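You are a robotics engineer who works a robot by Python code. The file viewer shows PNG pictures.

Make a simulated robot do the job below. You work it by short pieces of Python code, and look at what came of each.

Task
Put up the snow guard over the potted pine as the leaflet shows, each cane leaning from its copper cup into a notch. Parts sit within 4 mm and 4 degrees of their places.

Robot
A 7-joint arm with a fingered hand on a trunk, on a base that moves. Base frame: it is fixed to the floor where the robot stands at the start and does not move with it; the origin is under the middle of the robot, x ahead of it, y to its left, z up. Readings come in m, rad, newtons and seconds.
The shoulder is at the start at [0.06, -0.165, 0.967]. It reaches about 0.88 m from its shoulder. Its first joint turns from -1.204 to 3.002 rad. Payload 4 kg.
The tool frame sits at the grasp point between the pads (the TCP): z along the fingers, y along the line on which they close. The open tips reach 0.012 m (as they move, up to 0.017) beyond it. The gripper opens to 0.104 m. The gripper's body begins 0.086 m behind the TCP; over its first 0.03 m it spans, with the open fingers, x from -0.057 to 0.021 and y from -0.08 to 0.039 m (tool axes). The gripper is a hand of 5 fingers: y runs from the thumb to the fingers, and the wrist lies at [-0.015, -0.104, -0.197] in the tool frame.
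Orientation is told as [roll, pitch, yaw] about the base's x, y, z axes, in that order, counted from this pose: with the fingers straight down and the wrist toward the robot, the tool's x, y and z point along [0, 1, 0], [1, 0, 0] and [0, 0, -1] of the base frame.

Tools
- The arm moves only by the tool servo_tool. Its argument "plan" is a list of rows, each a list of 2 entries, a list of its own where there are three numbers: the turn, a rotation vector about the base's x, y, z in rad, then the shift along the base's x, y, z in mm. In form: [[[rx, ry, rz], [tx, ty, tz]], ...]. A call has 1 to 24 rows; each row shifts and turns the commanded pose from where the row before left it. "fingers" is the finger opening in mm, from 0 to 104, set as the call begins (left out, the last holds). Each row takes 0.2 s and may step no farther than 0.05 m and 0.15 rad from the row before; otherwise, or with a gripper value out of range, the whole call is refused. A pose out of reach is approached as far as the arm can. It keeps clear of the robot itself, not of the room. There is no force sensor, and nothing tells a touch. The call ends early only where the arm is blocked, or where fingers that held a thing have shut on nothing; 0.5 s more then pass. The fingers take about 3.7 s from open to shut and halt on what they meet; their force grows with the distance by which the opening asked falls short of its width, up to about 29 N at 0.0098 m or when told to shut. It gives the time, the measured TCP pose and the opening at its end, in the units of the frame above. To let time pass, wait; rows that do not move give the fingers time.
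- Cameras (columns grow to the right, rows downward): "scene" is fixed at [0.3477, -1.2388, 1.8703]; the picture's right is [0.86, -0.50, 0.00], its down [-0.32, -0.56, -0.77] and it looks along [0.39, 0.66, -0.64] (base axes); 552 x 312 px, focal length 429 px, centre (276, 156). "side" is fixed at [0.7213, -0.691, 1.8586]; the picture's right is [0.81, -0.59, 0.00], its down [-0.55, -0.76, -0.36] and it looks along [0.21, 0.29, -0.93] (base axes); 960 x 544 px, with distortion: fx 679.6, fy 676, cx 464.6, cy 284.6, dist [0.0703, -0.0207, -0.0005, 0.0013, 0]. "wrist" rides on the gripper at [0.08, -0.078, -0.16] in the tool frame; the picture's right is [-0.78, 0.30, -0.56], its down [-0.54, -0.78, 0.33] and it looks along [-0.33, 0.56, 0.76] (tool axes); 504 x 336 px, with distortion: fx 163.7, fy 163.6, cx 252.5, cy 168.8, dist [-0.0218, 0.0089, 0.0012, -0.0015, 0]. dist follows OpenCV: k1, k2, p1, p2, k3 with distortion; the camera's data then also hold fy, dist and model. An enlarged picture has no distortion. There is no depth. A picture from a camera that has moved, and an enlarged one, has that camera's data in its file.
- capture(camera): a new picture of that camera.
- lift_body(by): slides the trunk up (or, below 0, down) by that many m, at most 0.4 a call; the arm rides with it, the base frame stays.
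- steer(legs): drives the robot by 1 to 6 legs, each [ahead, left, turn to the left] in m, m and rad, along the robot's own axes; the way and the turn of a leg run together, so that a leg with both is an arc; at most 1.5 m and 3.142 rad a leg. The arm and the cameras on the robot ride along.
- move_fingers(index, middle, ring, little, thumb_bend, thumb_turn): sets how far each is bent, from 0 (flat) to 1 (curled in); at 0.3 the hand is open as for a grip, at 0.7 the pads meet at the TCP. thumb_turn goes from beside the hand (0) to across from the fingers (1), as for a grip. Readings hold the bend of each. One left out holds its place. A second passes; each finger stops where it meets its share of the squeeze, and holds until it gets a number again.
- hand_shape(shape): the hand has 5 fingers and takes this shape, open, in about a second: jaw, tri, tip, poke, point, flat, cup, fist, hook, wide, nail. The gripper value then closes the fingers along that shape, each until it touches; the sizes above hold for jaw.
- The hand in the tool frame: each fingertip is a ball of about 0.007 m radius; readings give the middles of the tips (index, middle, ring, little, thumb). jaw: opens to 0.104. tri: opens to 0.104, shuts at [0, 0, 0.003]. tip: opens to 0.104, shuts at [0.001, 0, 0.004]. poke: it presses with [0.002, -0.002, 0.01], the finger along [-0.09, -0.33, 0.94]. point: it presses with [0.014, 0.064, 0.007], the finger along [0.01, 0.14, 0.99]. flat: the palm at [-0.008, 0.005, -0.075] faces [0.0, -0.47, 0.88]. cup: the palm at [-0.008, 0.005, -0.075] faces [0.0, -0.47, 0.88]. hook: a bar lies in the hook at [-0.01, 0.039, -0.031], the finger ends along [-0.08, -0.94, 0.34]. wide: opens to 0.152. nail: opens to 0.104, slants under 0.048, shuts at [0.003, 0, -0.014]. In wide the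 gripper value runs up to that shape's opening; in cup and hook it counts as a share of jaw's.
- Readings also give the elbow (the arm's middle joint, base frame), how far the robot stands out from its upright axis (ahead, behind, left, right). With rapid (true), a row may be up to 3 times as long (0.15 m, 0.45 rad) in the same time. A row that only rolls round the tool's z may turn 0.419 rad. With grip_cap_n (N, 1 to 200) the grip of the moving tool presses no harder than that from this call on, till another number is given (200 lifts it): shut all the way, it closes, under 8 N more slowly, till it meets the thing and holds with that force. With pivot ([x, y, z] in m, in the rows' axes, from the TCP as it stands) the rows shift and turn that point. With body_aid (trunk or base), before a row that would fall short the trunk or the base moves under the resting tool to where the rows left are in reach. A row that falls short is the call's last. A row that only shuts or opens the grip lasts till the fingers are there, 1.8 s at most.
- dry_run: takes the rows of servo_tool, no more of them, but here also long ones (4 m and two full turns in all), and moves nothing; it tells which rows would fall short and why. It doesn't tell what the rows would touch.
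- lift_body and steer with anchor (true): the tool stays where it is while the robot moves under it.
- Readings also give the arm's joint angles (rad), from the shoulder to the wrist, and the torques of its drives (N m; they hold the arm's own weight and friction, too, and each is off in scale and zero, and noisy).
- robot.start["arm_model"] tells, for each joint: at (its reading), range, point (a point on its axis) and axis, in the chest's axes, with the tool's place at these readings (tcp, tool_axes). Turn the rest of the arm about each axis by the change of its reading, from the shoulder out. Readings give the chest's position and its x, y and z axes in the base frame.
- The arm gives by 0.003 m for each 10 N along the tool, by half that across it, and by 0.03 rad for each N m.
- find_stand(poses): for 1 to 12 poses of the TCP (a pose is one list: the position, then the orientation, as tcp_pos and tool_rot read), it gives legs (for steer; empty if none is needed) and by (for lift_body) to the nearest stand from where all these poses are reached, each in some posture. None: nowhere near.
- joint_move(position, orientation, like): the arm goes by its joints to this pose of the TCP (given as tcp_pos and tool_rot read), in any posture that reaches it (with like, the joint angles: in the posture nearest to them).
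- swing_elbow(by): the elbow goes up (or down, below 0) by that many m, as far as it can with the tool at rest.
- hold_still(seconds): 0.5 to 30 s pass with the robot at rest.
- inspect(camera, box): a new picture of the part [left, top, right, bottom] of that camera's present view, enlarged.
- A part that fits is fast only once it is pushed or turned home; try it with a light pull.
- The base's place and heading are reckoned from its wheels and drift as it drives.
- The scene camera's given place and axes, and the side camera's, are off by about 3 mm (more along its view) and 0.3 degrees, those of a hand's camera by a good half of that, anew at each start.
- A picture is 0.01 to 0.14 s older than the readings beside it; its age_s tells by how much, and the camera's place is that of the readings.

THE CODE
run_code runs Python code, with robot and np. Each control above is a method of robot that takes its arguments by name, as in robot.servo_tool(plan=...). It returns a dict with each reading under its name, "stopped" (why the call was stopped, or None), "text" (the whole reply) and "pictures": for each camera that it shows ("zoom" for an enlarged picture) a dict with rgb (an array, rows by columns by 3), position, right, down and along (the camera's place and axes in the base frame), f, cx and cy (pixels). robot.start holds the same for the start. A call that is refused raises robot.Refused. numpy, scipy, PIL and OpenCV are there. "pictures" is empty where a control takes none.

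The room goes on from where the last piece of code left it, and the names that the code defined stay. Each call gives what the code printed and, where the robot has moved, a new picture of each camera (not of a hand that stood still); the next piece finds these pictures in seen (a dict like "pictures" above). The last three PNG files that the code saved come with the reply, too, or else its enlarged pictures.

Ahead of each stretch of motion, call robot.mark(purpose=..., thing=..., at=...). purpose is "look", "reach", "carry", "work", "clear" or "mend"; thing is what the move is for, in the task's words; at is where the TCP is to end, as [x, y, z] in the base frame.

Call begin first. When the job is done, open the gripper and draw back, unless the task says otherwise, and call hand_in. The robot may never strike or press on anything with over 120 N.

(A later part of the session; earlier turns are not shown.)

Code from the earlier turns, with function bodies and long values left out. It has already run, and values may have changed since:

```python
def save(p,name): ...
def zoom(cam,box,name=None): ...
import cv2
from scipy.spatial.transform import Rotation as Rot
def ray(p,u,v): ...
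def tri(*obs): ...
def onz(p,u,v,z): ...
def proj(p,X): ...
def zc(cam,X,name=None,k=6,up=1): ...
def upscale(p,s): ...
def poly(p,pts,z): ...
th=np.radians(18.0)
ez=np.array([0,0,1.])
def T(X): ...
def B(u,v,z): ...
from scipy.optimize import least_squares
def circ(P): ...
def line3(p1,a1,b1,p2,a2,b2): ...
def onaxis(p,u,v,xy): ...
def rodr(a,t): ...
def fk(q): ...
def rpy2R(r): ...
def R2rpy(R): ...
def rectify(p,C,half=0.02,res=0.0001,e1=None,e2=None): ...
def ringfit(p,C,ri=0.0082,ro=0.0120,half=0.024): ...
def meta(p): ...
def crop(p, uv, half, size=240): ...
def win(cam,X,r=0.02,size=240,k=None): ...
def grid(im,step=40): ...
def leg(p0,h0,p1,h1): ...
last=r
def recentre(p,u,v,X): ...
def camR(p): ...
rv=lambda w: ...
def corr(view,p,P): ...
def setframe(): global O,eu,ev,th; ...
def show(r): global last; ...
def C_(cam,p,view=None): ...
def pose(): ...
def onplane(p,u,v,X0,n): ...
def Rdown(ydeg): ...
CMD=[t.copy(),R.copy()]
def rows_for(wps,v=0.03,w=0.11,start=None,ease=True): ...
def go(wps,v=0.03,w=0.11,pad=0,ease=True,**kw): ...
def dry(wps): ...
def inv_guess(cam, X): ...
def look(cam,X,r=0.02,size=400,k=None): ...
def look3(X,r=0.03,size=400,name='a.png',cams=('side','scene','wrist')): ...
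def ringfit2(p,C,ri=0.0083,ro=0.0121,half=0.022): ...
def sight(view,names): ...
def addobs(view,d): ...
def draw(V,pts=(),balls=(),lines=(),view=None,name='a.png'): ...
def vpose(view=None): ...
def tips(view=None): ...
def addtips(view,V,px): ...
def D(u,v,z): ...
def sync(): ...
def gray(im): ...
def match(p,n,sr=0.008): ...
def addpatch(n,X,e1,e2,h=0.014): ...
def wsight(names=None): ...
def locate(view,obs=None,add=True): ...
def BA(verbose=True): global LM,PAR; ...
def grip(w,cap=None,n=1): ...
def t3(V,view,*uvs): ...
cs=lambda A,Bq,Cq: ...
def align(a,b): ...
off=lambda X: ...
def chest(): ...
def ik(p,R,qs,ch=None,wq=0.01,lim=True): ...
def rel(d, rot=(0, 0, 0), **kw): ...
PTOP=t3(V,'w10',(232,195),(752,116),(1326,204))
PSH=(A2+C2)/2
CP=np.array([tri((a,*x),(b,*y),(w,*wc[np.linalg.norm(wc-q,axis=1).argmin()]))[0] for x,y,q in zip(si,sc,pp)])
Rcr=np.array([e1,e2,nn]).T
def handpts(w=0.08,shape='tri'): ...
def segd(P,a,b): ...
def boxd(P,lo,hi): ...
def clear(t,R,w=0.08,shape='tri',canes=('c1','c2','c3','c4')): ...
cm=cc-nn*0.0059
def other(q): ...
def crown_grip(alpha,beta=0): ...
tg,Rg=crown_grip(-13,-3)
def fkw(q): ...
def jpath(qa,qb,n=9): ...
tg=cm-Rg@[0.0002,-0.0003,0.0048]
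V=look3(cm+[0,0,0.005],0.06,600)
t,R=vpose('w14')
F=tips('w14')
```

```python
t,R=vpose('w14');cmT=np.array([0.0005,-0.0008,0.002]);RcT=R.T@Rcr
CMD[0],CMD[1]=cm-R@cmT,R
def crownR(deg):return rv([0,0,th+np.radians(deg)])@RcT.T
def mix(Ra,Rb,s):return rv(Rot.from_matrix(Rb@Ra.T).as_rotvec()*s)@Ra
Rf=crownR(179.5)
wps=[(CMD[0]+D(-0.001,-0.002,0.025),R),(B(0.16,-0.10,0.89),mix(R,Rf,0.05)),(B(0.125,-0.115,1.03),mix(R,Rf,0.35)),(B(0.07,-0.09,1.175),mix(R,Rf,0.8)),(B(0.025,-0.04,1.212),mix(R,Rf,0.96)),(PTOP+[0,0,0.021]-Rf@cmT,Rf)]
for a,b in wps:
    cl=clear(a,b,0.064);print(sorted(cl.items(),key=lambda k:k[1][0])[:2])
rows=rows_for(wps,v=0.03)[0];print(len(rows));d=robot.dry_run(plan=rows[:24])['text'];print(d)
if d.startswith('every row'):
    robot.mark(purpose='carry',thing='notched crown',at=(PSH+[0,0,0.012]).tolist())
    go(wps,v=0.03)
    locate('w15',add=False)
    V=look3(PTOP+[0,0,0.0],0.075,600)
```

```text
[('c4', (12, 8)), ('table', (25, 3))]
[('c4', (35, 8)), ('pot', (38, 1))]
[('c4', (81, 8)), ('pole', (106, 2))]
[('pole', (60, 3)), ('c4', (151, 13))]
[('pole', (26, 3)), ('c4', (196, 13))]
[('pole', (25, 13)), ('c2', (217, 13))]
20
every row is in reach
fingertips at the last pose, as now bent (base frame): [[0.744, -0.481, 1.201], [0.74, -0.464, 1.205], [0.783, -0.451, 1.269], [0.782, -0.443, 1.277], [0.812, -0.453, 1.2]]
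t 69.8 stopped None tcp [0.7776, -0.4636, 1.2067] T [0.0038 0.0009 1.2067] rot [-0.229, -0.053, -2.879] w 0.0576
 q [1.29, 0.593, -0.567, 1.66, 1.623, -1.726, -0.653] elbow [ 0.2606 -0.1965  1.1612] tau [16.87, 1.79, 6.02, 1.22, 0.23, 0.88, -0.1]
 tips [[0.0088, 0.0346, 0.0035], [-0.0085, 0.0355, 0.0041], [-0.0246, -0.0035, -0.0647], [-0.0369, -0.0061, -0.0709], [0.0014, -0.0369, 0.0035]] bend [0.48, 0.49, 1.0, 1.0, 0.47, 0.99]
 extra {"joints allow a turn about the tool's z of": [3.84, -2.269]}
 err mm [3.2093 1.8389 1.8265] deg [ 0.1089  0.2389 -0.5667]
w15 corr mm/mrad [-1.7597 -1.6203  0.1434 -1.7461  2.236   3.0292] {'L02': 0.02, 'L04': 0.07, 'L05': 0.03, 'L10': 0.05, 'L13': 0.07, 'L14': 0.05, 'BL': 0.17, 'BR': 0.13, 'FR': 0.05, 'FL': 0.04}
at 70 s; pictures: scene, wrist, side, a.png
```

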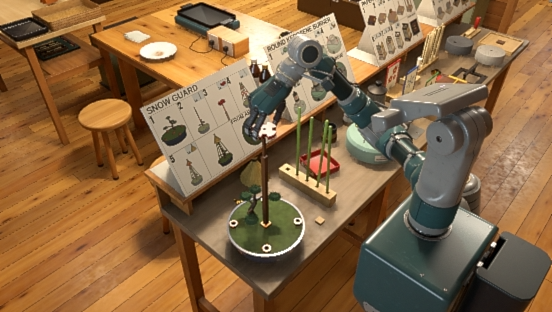

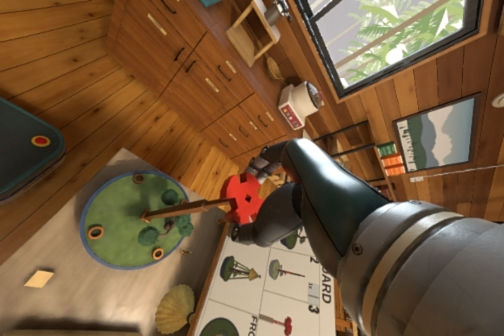

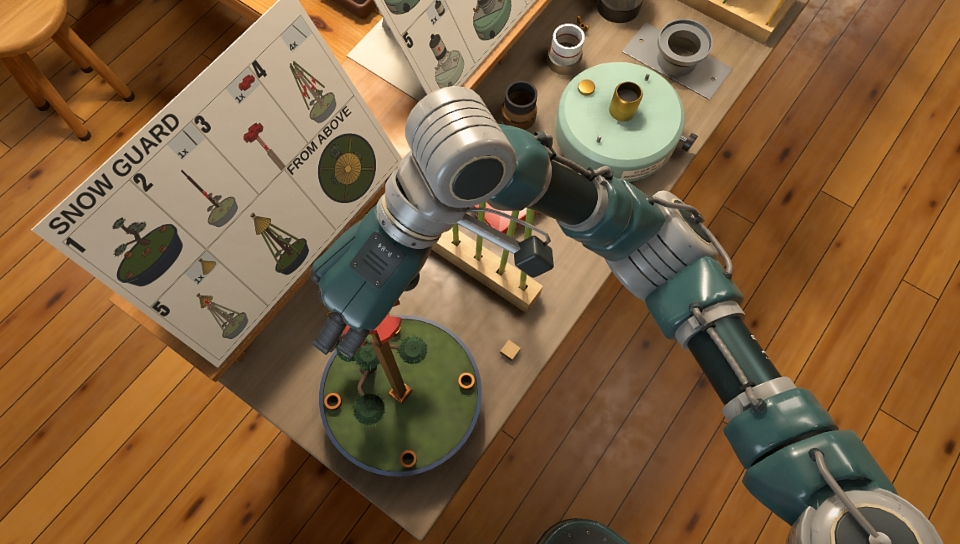

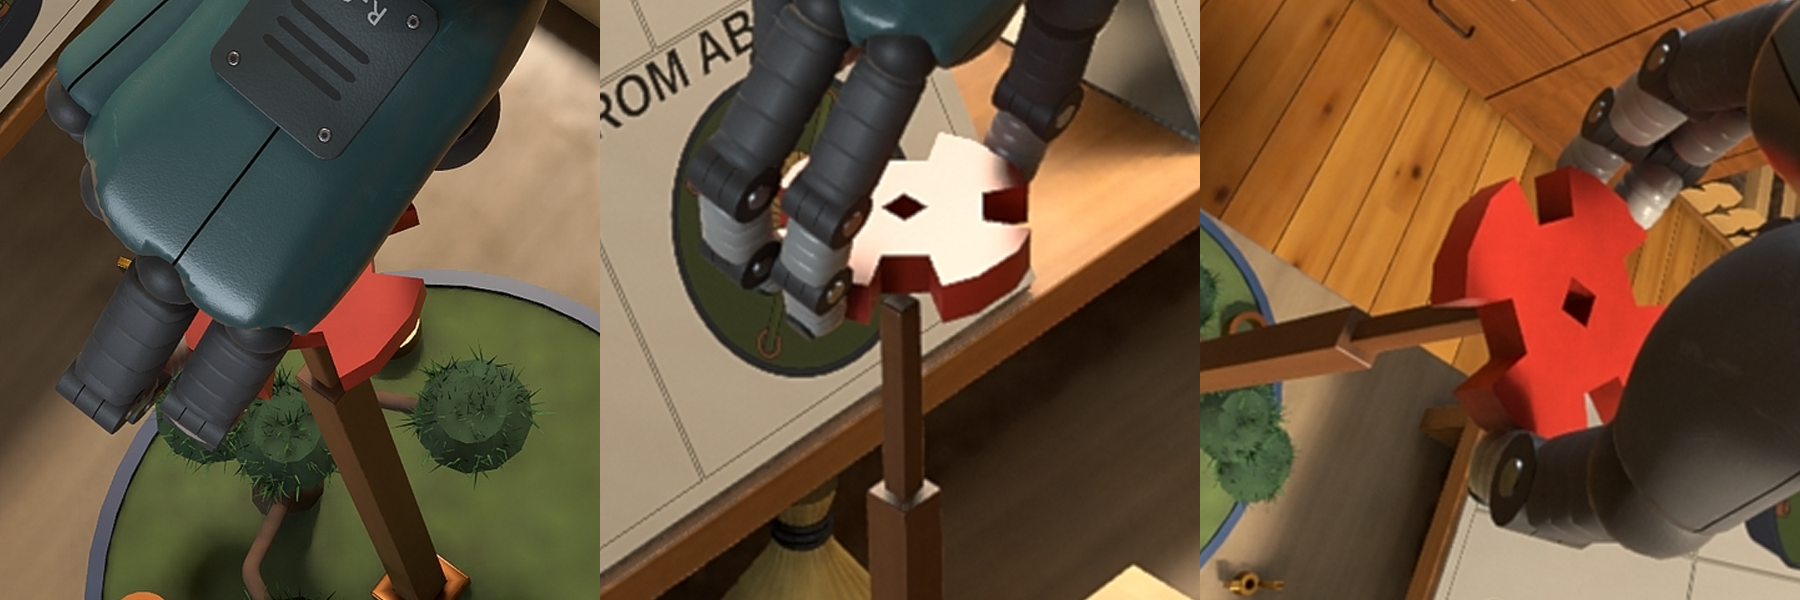

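```python
from scipy.ndimage import map_coordinates
quad=np.array([(31.7,-6.9),(31.7,6.9),(28.25,15.45),(17.75,9.4),(9.4,17.75),(15.45,28.25)])/1000
OUT=np.vstack([quad@rv([0,0,k*np.pi/2])[:2,:2].T for k in range(4)]);OUT=np.c_[OUT,np.zeros(24)]
sq=lambda a,z:np.array([(a,-a,z),(a,a,z),(-a,a,z),(-a,-a,z)])
loop=lambda P:[(P[i],P[(i+1)%len(P)]) for i in range(len(P))]
CROWN_E=loop(OUT)+loop(sq(0.00425,0))*2
def edgeobs(q,E,t,R,rng,thr=6,step=0.0012):
    im=cv2.GaussianBlur((q['rgb'].astype(np.float32)/255)**1.0*255,(0,0),1.0);out=[]
    for a,b in E:
        n=max(3,int(np.linalg.norm(b-a)/step));s=np.linspace(0.15,0.85,n);M=a+(b-a)*s[:,None];X=t+M@R.T;uv=proj(q,X)
        d=uv[-1]-uv[0];d/=np.linalg.norm(d);nr=np.array([-d[1],d[0]]);sc_=q['f']/((X[0]-q['position'])@q['along'])
        k=np.arange(-rng*sc_-1,rng*sc_+1.01,0.25)
        for m,u in zip(M,uv):
            P=u+k[:,None]*nr
            if P.min()<1 or P[:,0].max()>im.shape[1]-2 or P[:,1].max()>im.shape[0]-2:continue
            pr=np.stack([np.mean([map_coordinates(im[...,c],[P[:,1]+o*d[1],P[:,0]+o*d[0]],order=1) for o in(-1.5,0,1.5)],0) for c in range(3)],1)
            g=np.linalg.norm(pr[4:]-pr[:-4],axis=1);i=g.argmax()
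            if g[i]>thr and 0<i<len(g)-1:
                ww=np.clip(g-0.6*g[i],0,None)*(np.abs(np.arange(len(g))-i)<14);out.append((m,u+nr*(ww@k[2:-2]/ww.sum()),nr,sc_))
    return out
def edgefit(V,view,Ef,t,R,dof=(1,1,1,1,1,1),rngs=(0.003,0.0015,0.0008,0.0006),cams=None):
    Q={c:C_(c,p,view) for c,p in V.items() if cams is None or c in cams};dof=np.array(dof)
    for rng in rngs:
        ob={c:edgeobs(q,Ef(q,t,R) if callable(Ef) else Ef,t,R,rng) for c,q in Q.items()}
        ob={c:[np.array(x) for x in zip(*o)] for c,o in ob.items() if o}
        def f(x):
            y=x*dof;tt=t+y[:3]*1e-3;RR=rv(y[3:]*1e-2)@R
            return np.concatenate([((proj(Q[c],tt+M@RR.T)-U)*N).sum(1)/S_/1e-4 for c,(M,U,N,S_) in ob.items()]+[x*0.05])
        s=least_squares(f,np.zeros(6),loss='cauchy',f_scale=rng/1e-4/4);y=s.x*dof;t=t+y[:3]*1e-3;R=rv(y[3:]*1e-2)@R
    k=0;info={}
    for c,o in ob.items():
        e=np.abs(s.fun[k:k+len(o[0])]);k+=len(o[0]);info[c]=(int((e<2.5).sum()),len(e),round(float(np.median(e))*0.1,2))
    print('  fit',info);return t,R
def pole_E(q,t,R):
    # origin at the shoulder; silhouette edges of tip and shaft, and the shoulder's rim
    d=R.T@(q['position']-t);s=np.cross(d,ez);E=[]
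    for a,z0,z1 in [(0.00375-0.00018,0.012,0.045),(0.0068-0.00018,-0.03,-0.002)]:
        c=sq(a,0);k=c@s
        for i in (k.argmax(),k.argmin()):E.append((c[i]+[0,0,z0],c[i]+[0,0,z1]))
    return E
def ang(R):
    Rt=rv([0,0,-th])@R;return 'lean u,v %.2f %.2f yaw %.2f'%(np.degrees(Rt[0,2]),np.degrees(Rt[1,2]),np.degrees(np.arctan2(Rt[1,0],Rt[0,0])))
def measure_crown(view,tc,Rc,name='a.png'):
    global V,VP,PSH,PR
    V={c:look(c,tc-[0,0,0.005],0.045,600) for c in ('side','scene','wrist')}
    tc,Rc=edgefit(V,view,CROWN_E,tc,Rc);print('crown top',T(tc),ang(Rc),'hole bottom',T(tc-Rc[:,2]*0.012))
    draw(V,[tc+Rc@x for x in np.vstack([OUT,sq(0.00425,0)])],view=view,name=name)
    return tc,Rc
def measure_pole(view,name='b.png'):
    global VP
    VP={c:look(c,PSH+[0,0,0.012],0.04,600) for c in ('side','scene','wrist')}
    tp,Rp=edgefit(VP,view,pole_E,PSH,PR,dof=(1,1,0,0,0,0),rngs=(0.0015,0.0008),cams=('scene','wrist'));print('pole shoulder',T(tp),'top',T(B(0,0,0.83)+(tp-B(0,0,0.83))*(0.352/0.29)))
    draw(VP,[tp+Rp@x for x in np.vstack([sq(0.0068,0),sq(0.00375,0.0623)])],view=view,name=name);return tp
PR=align(ez,PSH-B(0,0,0.83))@rv([0,0,th-0.01])
t,R=vpose('w15');Rc=R@RcT;tc=t+R@cmT+Rc[:,2]*0.006
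tc,Rc=measure_crown('w15',tc,Rc);tp=measure_pole('w15')
```

```text
fit {'side': (62, 80, 0.09), 'scene': (156, 195, 0.12), 'wrist': (190, 211, 0.11)}
crown top [ 0.0029 -0.0002  1.2099] lean u,v 0.07 -0.98 yaw 178.68 hole bottom [ 0.0029 -0.      1.1979]
  fit {'scene': (59, 65, 0.08), 'wrist': (81, 96, 0.12)}
pole shoulder [0.0007 0.0001 1.1195] top [0.0008 0.0001 1.1814]
at 70 s; pictures: a.png, b.png
```

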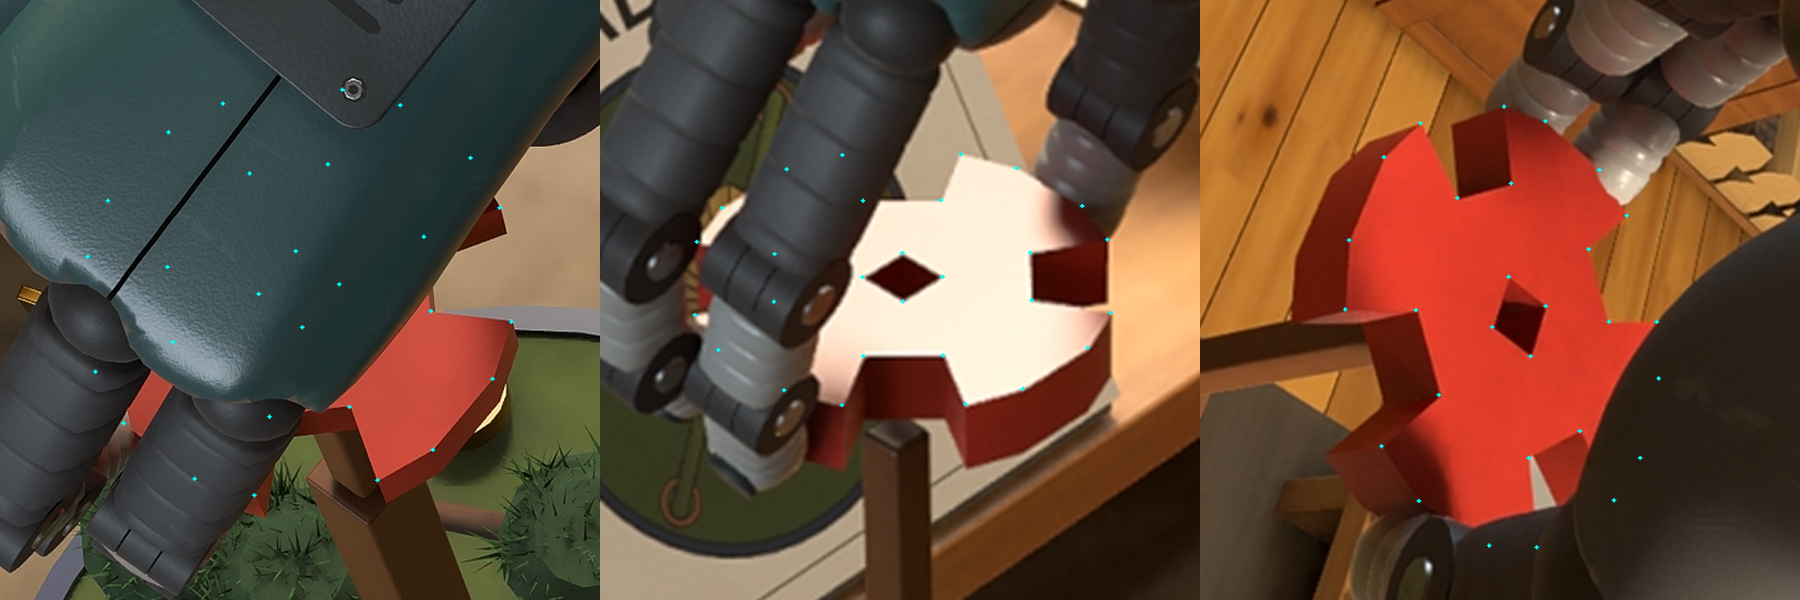

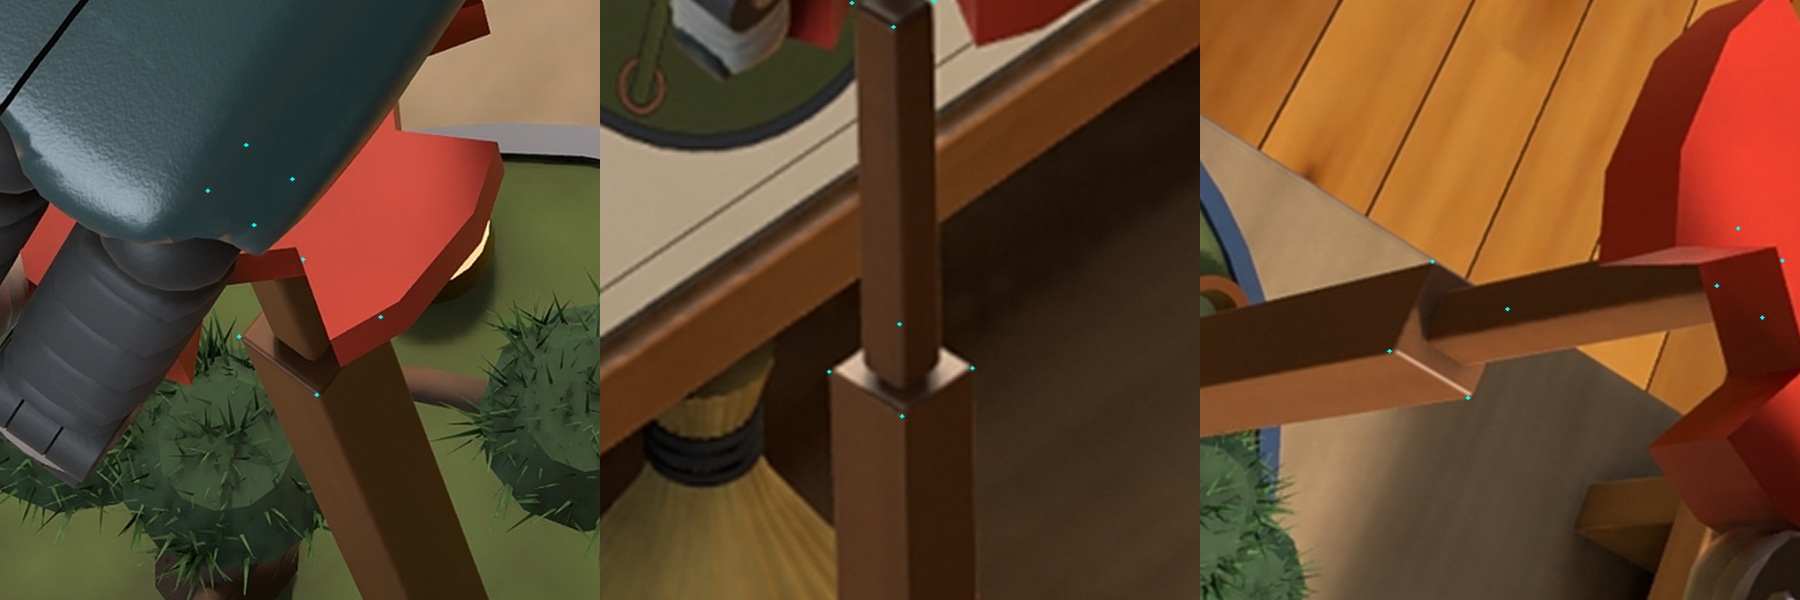

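```python
sync();tb,Rb=vpose('w15')
rel((-0.0021,0.0001,-0.0132),(-0.98,0,0.6),v=0.005,pad=1)
def remeasure(view):
    global tc,Rc,tb,Rb
    locate(view,add=False);t,R=vpose(view)
    tc,Rc=measure_crown(view,t+R@Rb.T@(tc-tb),R@Rb.T@Rc);tb,Rb=t,R
    return measure_pole(view)
tp=remeasure('w16')
```

```text
t 71.8 stopped None tcp [0.7739, -0.4647, 1.1906] T [-0.0001  0.0009  1.1906] rot [-0.22, -0.052, -2.86] w 0.0575
 q [1.258, 0.592, -0.574, 1.667, 1.62, -1.716, -0.674] elbow [ 0.2564 -0.1988  1.1557] tau [17.14, 1.23, 5.75, 1.52, 0.25, 0.87, -0.13]
 tips [[0.0088, 0.0346, 0.0035], [-0.0085, 0.0355, 0.0041], [-0.0246, -0.0035, -0.0647], [-0.0369, -0.0061, -0.0709], [0.0014, -0.0369, 0.0035]] bend [0.48, 0.49, 1.0, 1.0, 0.47, 0.99]
 extra {"joints allow a turn about the tool's z of": [3.84, -2.269]}
 err mm [-1.6569 -0.6044 -2.9   ] deg [0.458  0.0891 0.5161]
w16 corr mm/mrad [-1.1447 -1.6092 -0.0449 -0.5431  0.4137  1.4649] {'L02': 0.05, 'L05': 0.03, 'L13': 0.04, 'L14': 0.04, 'BL': 0.15, 'BR': 0.11, 'FR': 0.14, 'FL': 0.17}
  fit {'side': (51, 78, 0.13), 'scene': (170, 196, 0.11), 'wrist': (80, 209, 0.38)}
crown top [-0.0004  0.0001  1.195 ] lean u,v -0.15 -0.99 yaw -179.72 hole bottom [-0.0004  0.0003  1.183 ]
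  fit {'scene': (62, 68, 0.08), 'wrist': (81, 99, 0.11)}
pole shoulder [0.0007 0.0002 1.1195] top [0.0009 0.0002 1.1814]
at 72 s; pictures: scene, wrist, side, a.png, b.png
```

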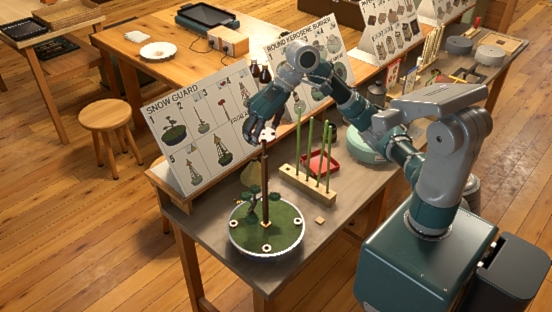

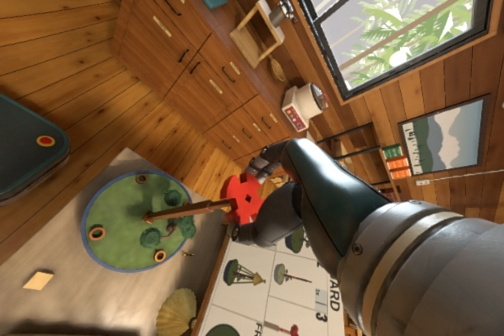

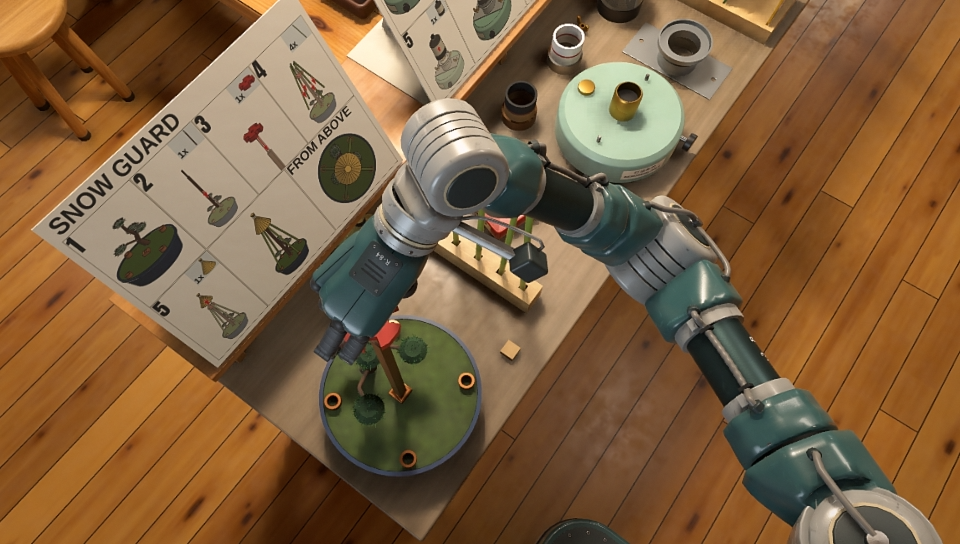

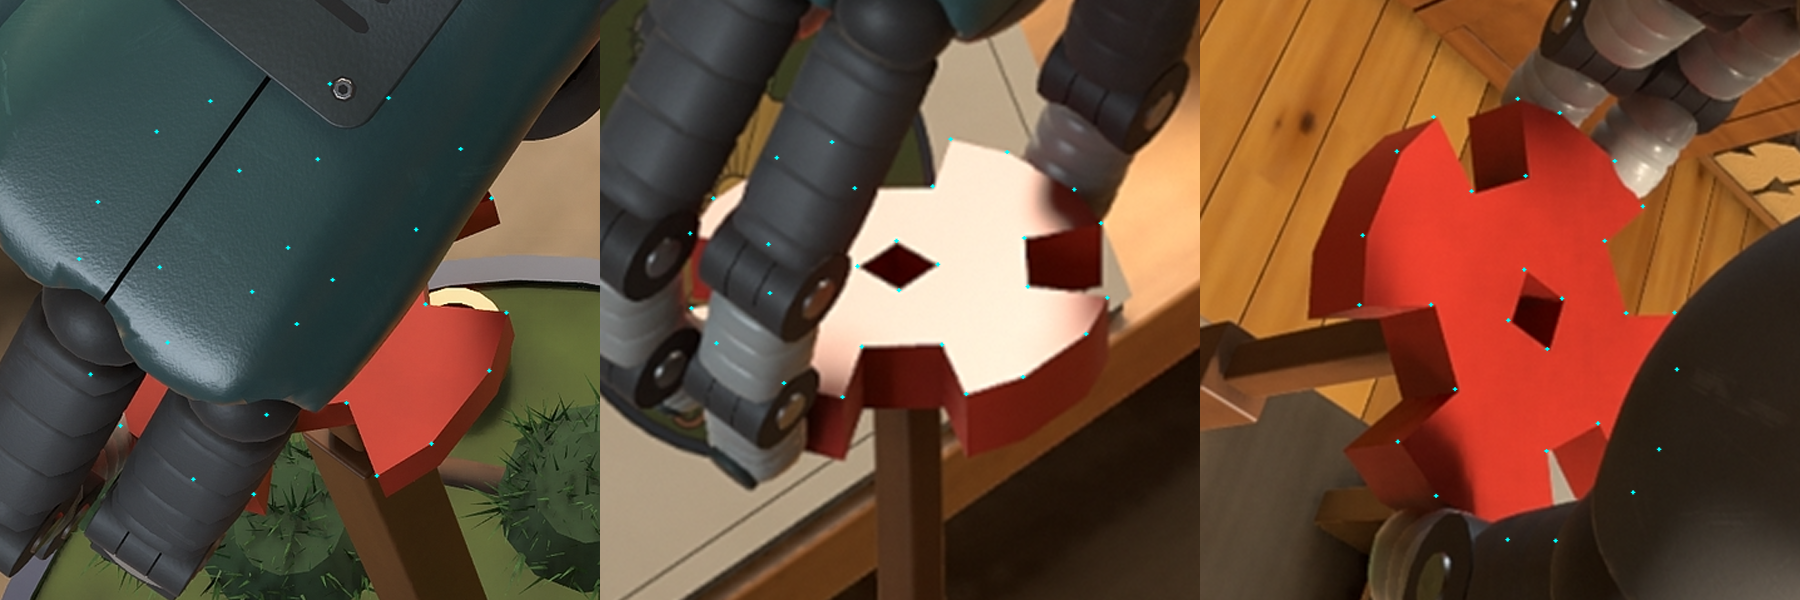

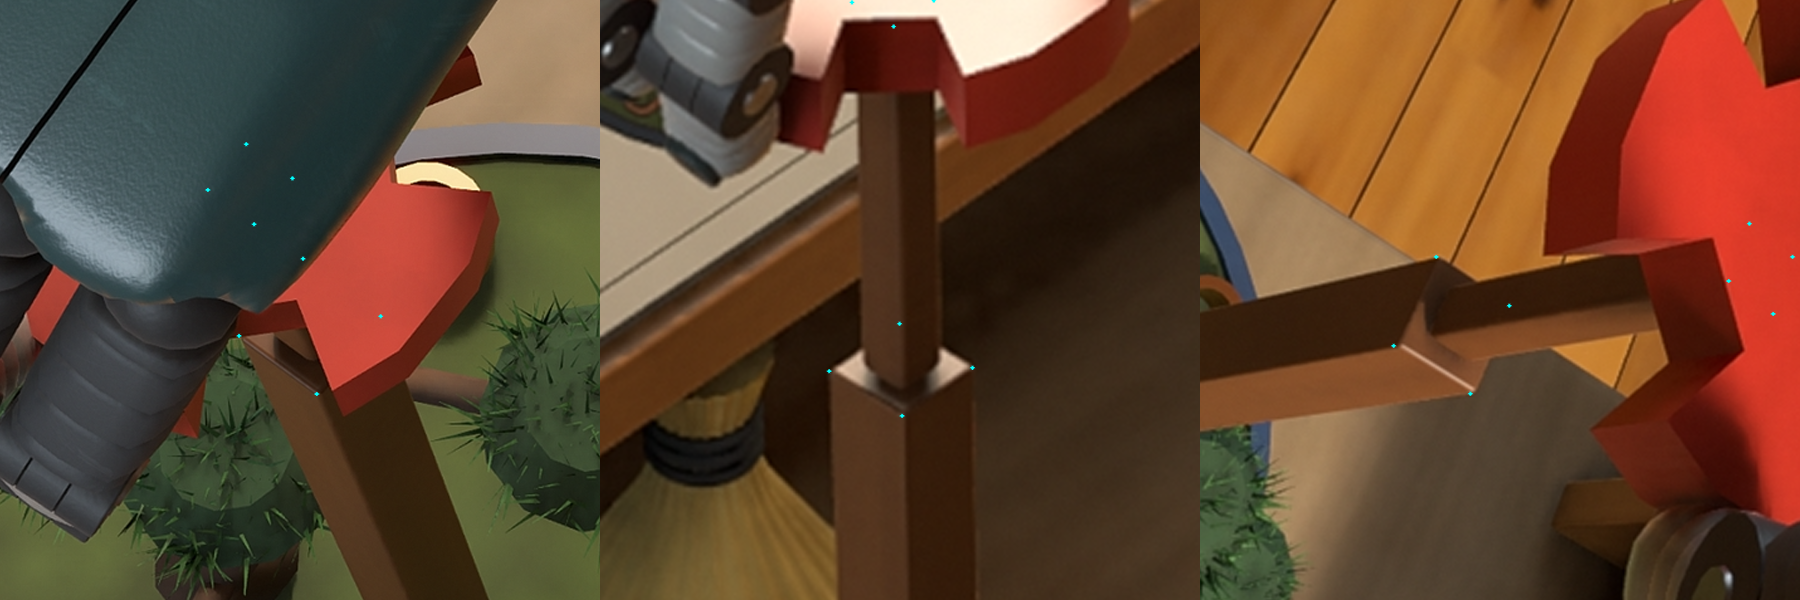

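```python
sync()
rel((0.0011,-0.0001,0.0003),(-0.3,0,-0.4),v=0.005,ease=False,pad=3)
tp=remeasure('w17')
```

```text
t 72.7 stopped None tcp [0.7748, -0.4644, 1.1921] T [0.0008 0.0009 1.1921] rot [-0.206, -0.055, -2.87] w 0.0575
 q [1.26, 0.593, -0.572, 1.662, 1.625, -1.719, -0.661] elbow [ 0.2564 -0.1988  1.1557] tau [17.55, 1.56, 5.83, 1.31, 0.3, 0.79, -0.13]
 tips [[0.0088, 0.0346, 0.0035], [-0.0085, 0.0355, 0.0041], [-0.0246, -0.0035, -0.0647], [-0.0369, -0.0061, -0.0709], [0.0014, -0.0369, 0.0035]] bend [0.48, 0.49, 1.0, 1.0, 0.47, 0.99]
 extra {"joints allow a turn about the tool's z of": [3.84, -2.269]}
 err mm [-0.1836  0.0861  1.2   ] deg [-0.5294  0.0326 -0.1305]
w17 corr mm/mrad [-1.1745 -1.0099 -0.2256  0.0254  0.9371  2.1185] {'L02': 0.06, 'L05': 0.04, 'L13': 0.05, 'L14': 0.04, 'BL': 0.14, 'BR': 0.2, 'FR': 0.06, 'FL': 0.18}
  fit {'side': (70, 87, 0.11), 'scene': (167, 190, 0.12), 'wrist': (89, 209, 0.28)}
crown top [ 0.0008 -0.0007  1.1954] lean u,v 0.03 -0.12 yaw 179.66 hole bottom [ 0.0008 -0.0007  1.1834]
  fit {'scene': (60, 64, 0.08), 'wrist': (80, 99, 0.11)}
pole shoulder [0.0006 0.0001 1.1195] top [0.0007 0.0001 1.1814]
at 73 s; pictures: scene, wrist, side, a.png, b.png
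```

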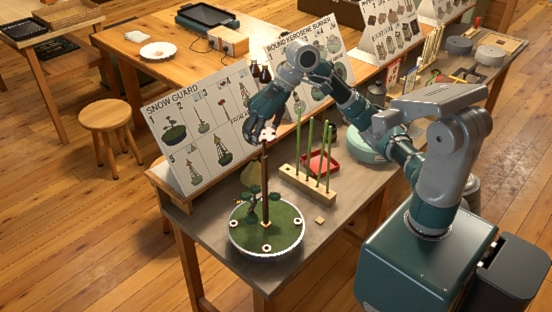

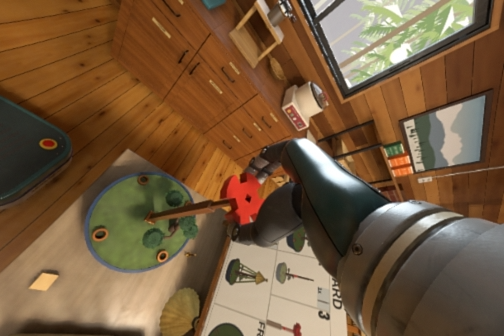

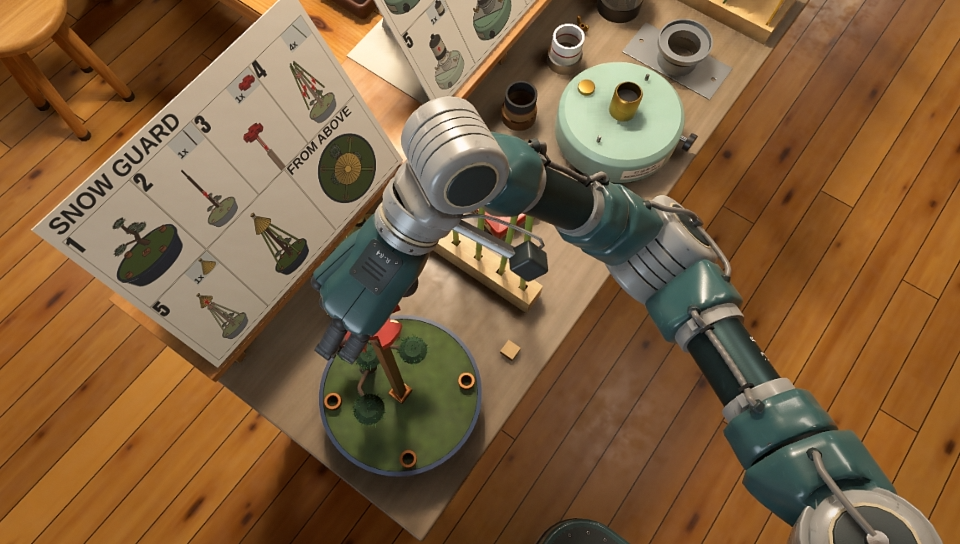

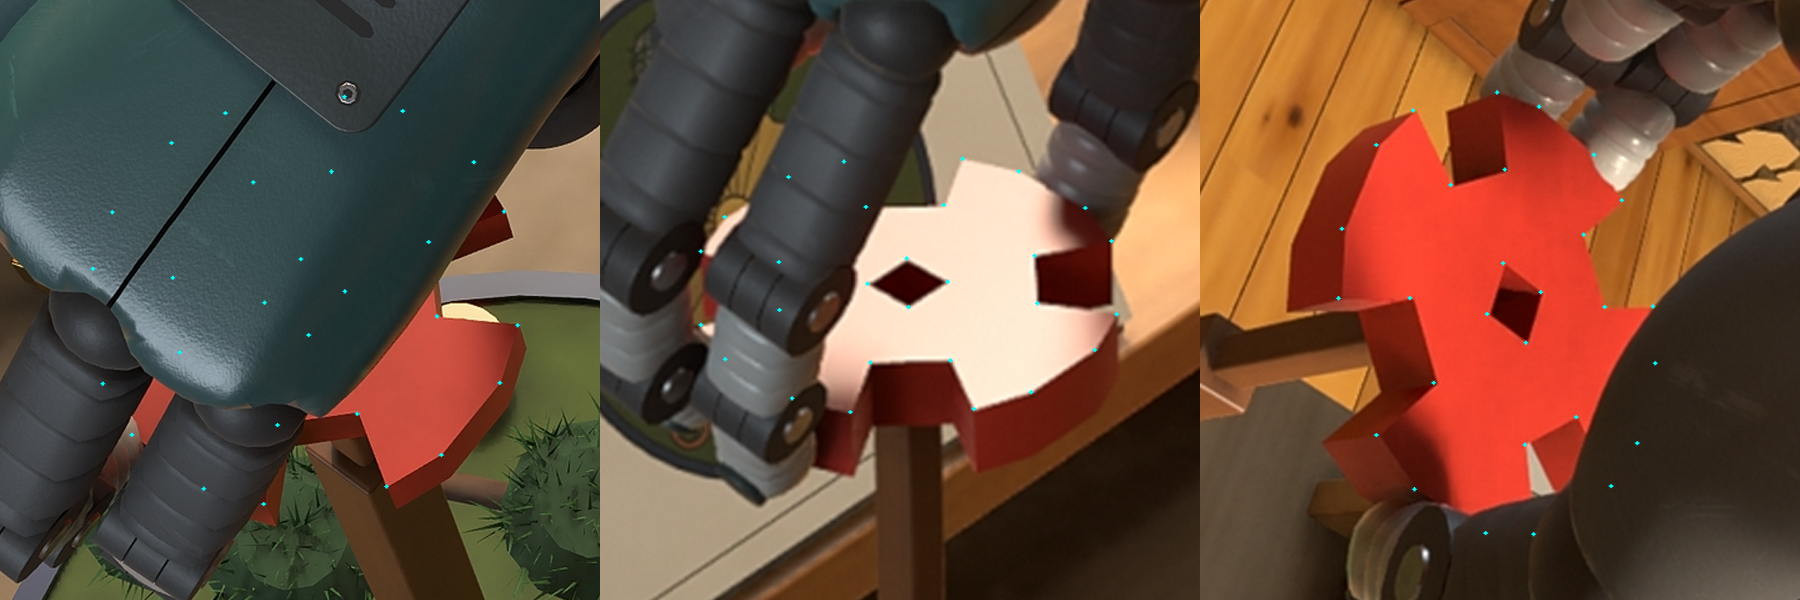

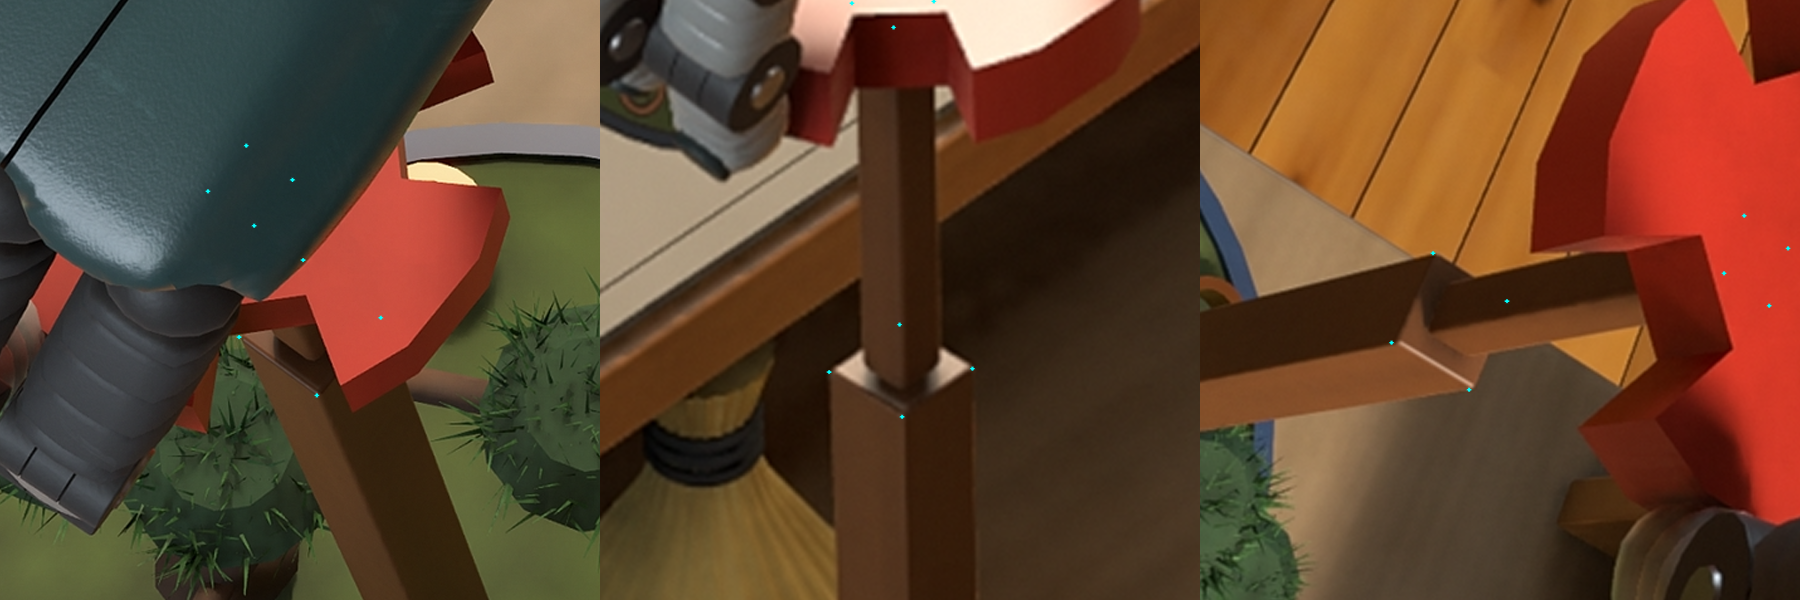

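```python
def rrows(*ds):return [[[0,0,0],(D(*d)).tolist()] for d in ds]
show(robot.servo_tool(plan=rrows((0,0.75,0),(0,0,-0.5),(0,0,-1),(0,0,-1),(0,0,-1),(0,0,-1))))
tp=remeasure('w18')
```

```text
t 74.4 stopped None tcp [0.7755, -0.4634, 1.1871] T [0.0018 0.0017 1.1871] rot [-0.206, -0.055, -2.87] w 0.0568
 q [1.248, 0.597, -0.574, 1.667, 1.62, -1.712, -0.668] elbow [ 0.2621 -0.2015  1.1502] tau [18.04, 1.25, 5.37, 1.43, 0.33, 0.74, -0.02]
 tips [[0.0088, 0.0346, 0.0035], [-0.0085, 0.0355, 0.0041], [-0.0246, -0.0035, -0.0647], [-0.0369, -0.0061, -0.0709], [-0.0005, -0.0382, 0.0028]] bend [0.48, 0.49, 1.0, 1.0, 0.47, 1.0]
 extra {"joints allow a turn about the tool's z of": [3.84, -2.269]}
w18 corr mm/mrad [-2.2618 -1.2768  0.9863 -0.0653  2.6211  2.6502] {'L05': 0.07, 'L13': 0.03, 'L14': 0.04, 'BL': 0.15, 'BR': 0.12, 'FR': 0.06, 'FL': 0.13}
  fit {'side': (52, 78, 0.09), 'scene': (165, 196, 0.11), 'wrist': (66, 189, 0.45)}
crown top [0.0009 0.0006 1.1902] lean u,v -0.19 0.78 yaw -178.53 hole bottom [0.0009 0.0004 1.1782]
  fit {'scene': (59, 65, 0.08), 'wrist': (57, 89, 0.19)}
pole shoulder [0.0008 0.0002 1.1195] top [0.0009 0.0003 1.1814]
at 74 s; pictures: scene, wrist, side, a.png, b.png
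```

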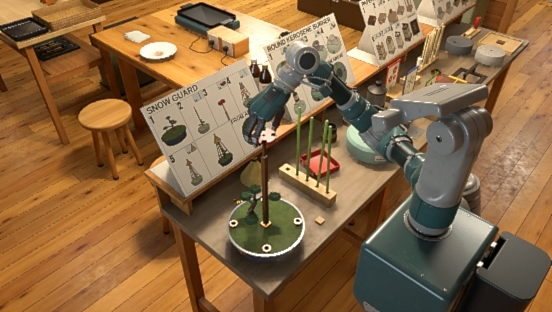

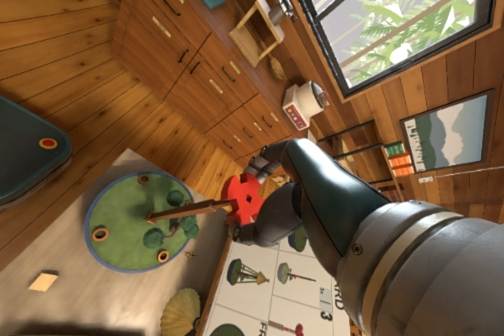

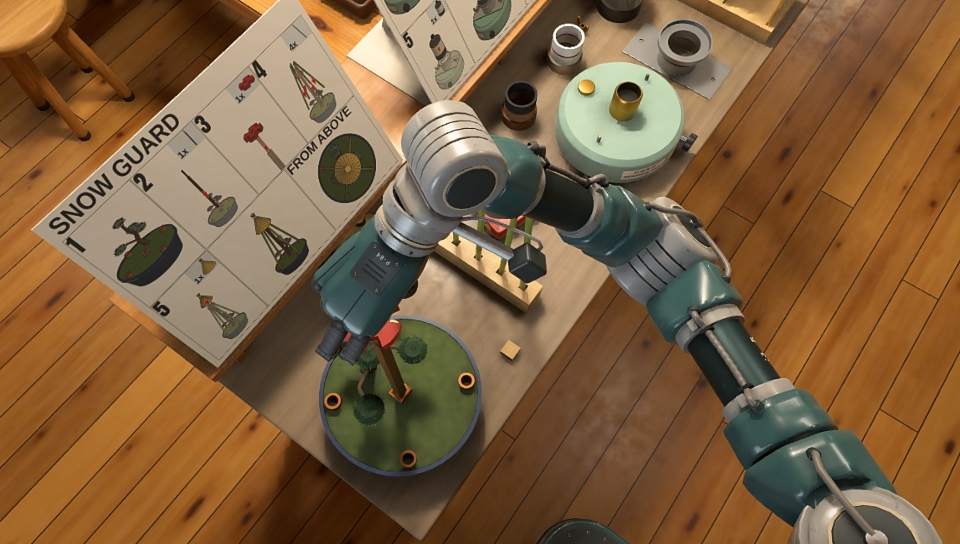

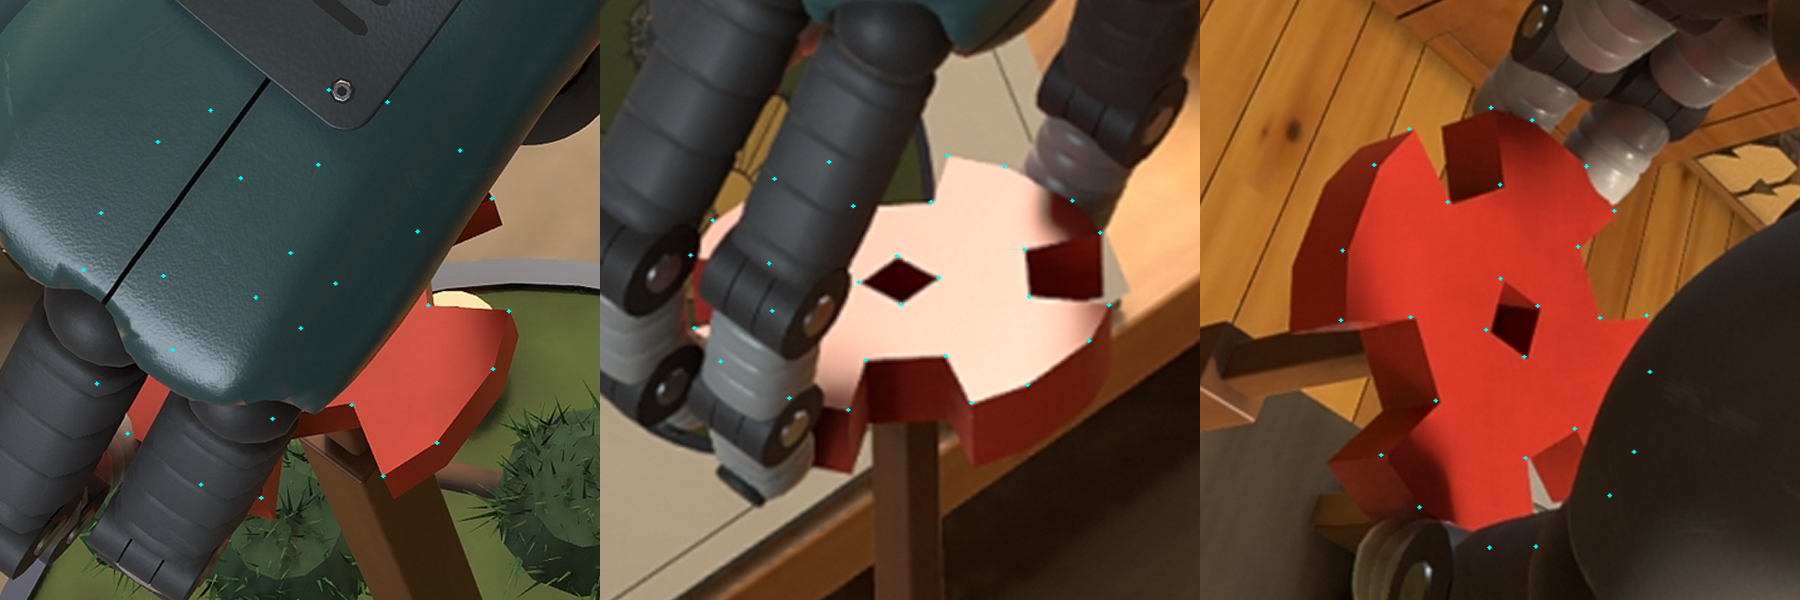

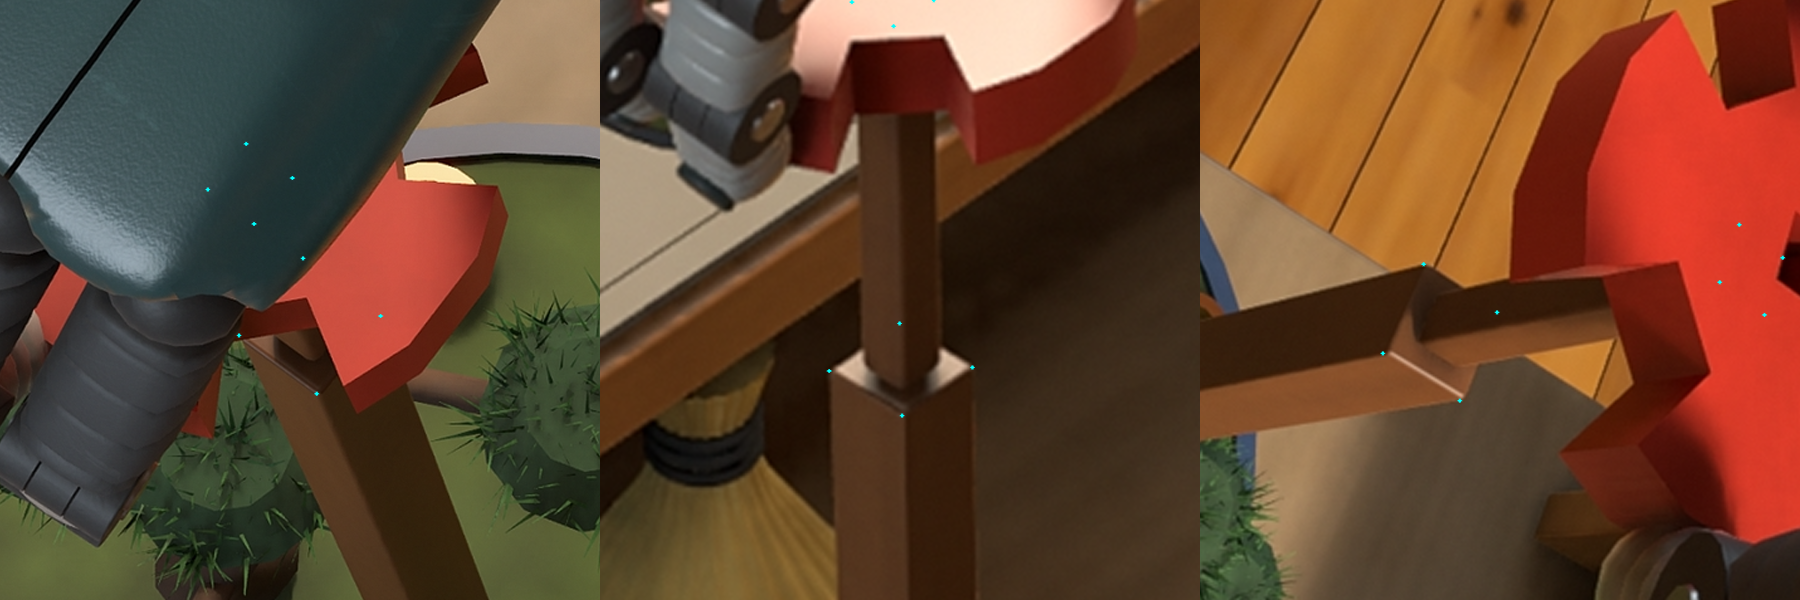

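```python
sync()
Rn=rv(D(*np.radians([0.5,0.1,-1.5])))@CMD[1]
go([(CMD[0]+D(0,-0.0002,-0.010),Rn),(CMD[0]+D(0,-0.0003,-0.0575),Rn)],v=0.007)
tp=remeasure('w19')
V3=look3(PSH+[0,0,0.04],0.06,500,'c.png')
```

```text
t 76.9 stopped None tcp [0.7752, -0.4663, 1.1305] T [ 0.0007 -0.001   1.1305] rot [-0.216, -0.054, -2.895] w 0.0575
 q [1.107, 0.639, -0.581, 1.754, 1.555, -1.618, -0.691] elbow [ 0.2687 -0.2214  1.116 ] tau [16.06, 2.79, 6.2, 1.76, 0.3, 0.81, -0.13]
 tips [[0.0088, 0.0346, 0.0035], [-0.0088, 0.0336, 0.0027], [-0.0246, -0.0035, -0.0647], [-0.0369, -0.0061, -0.0709], [0.0006, -0.0383, 0.0023]] bend [0.48, 0.5, 1.0, 1.0, 0.47, 0.99]
 extra {"joints allow a turn about the tool's z of": [3.316, -2.443]}
 err mm [-0.3845 -2.6121  0.9   ] deg [ 0.1143 -0.1472  0.0356]
w19 corr mm/mrad [-1.4423 -1.5169  0.6116 -1.0695  1.7322  2.2463] {'L13': 0.06, 'L14': 0.14, 'BL': 0.21, 'BR': 0.24, 'FR': 0.09, 'FL': 0.04}
  fit {'side': (44, 66, 0.19), 'scene': (137, 153, 0.06), 'wrist': (126, 144, 0.07)}
crown top [ 0.0004 -0.0016  1.1341] lean u,v 0.52 -1.02 yaw 177.99 hole bottom [ 0.0002 -0.0014  1.1221]
  fit {'scene': (35, 46, 0.05), 'wrist': (47, 56, 0.04)}
pole shoulder [ 0.0002 -0.0015  1.1195] top [ 0.0003 -0.0019  1.1814]
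at 77 s; pictures: scene, wrist, side, a.png, b.png, c.png
```

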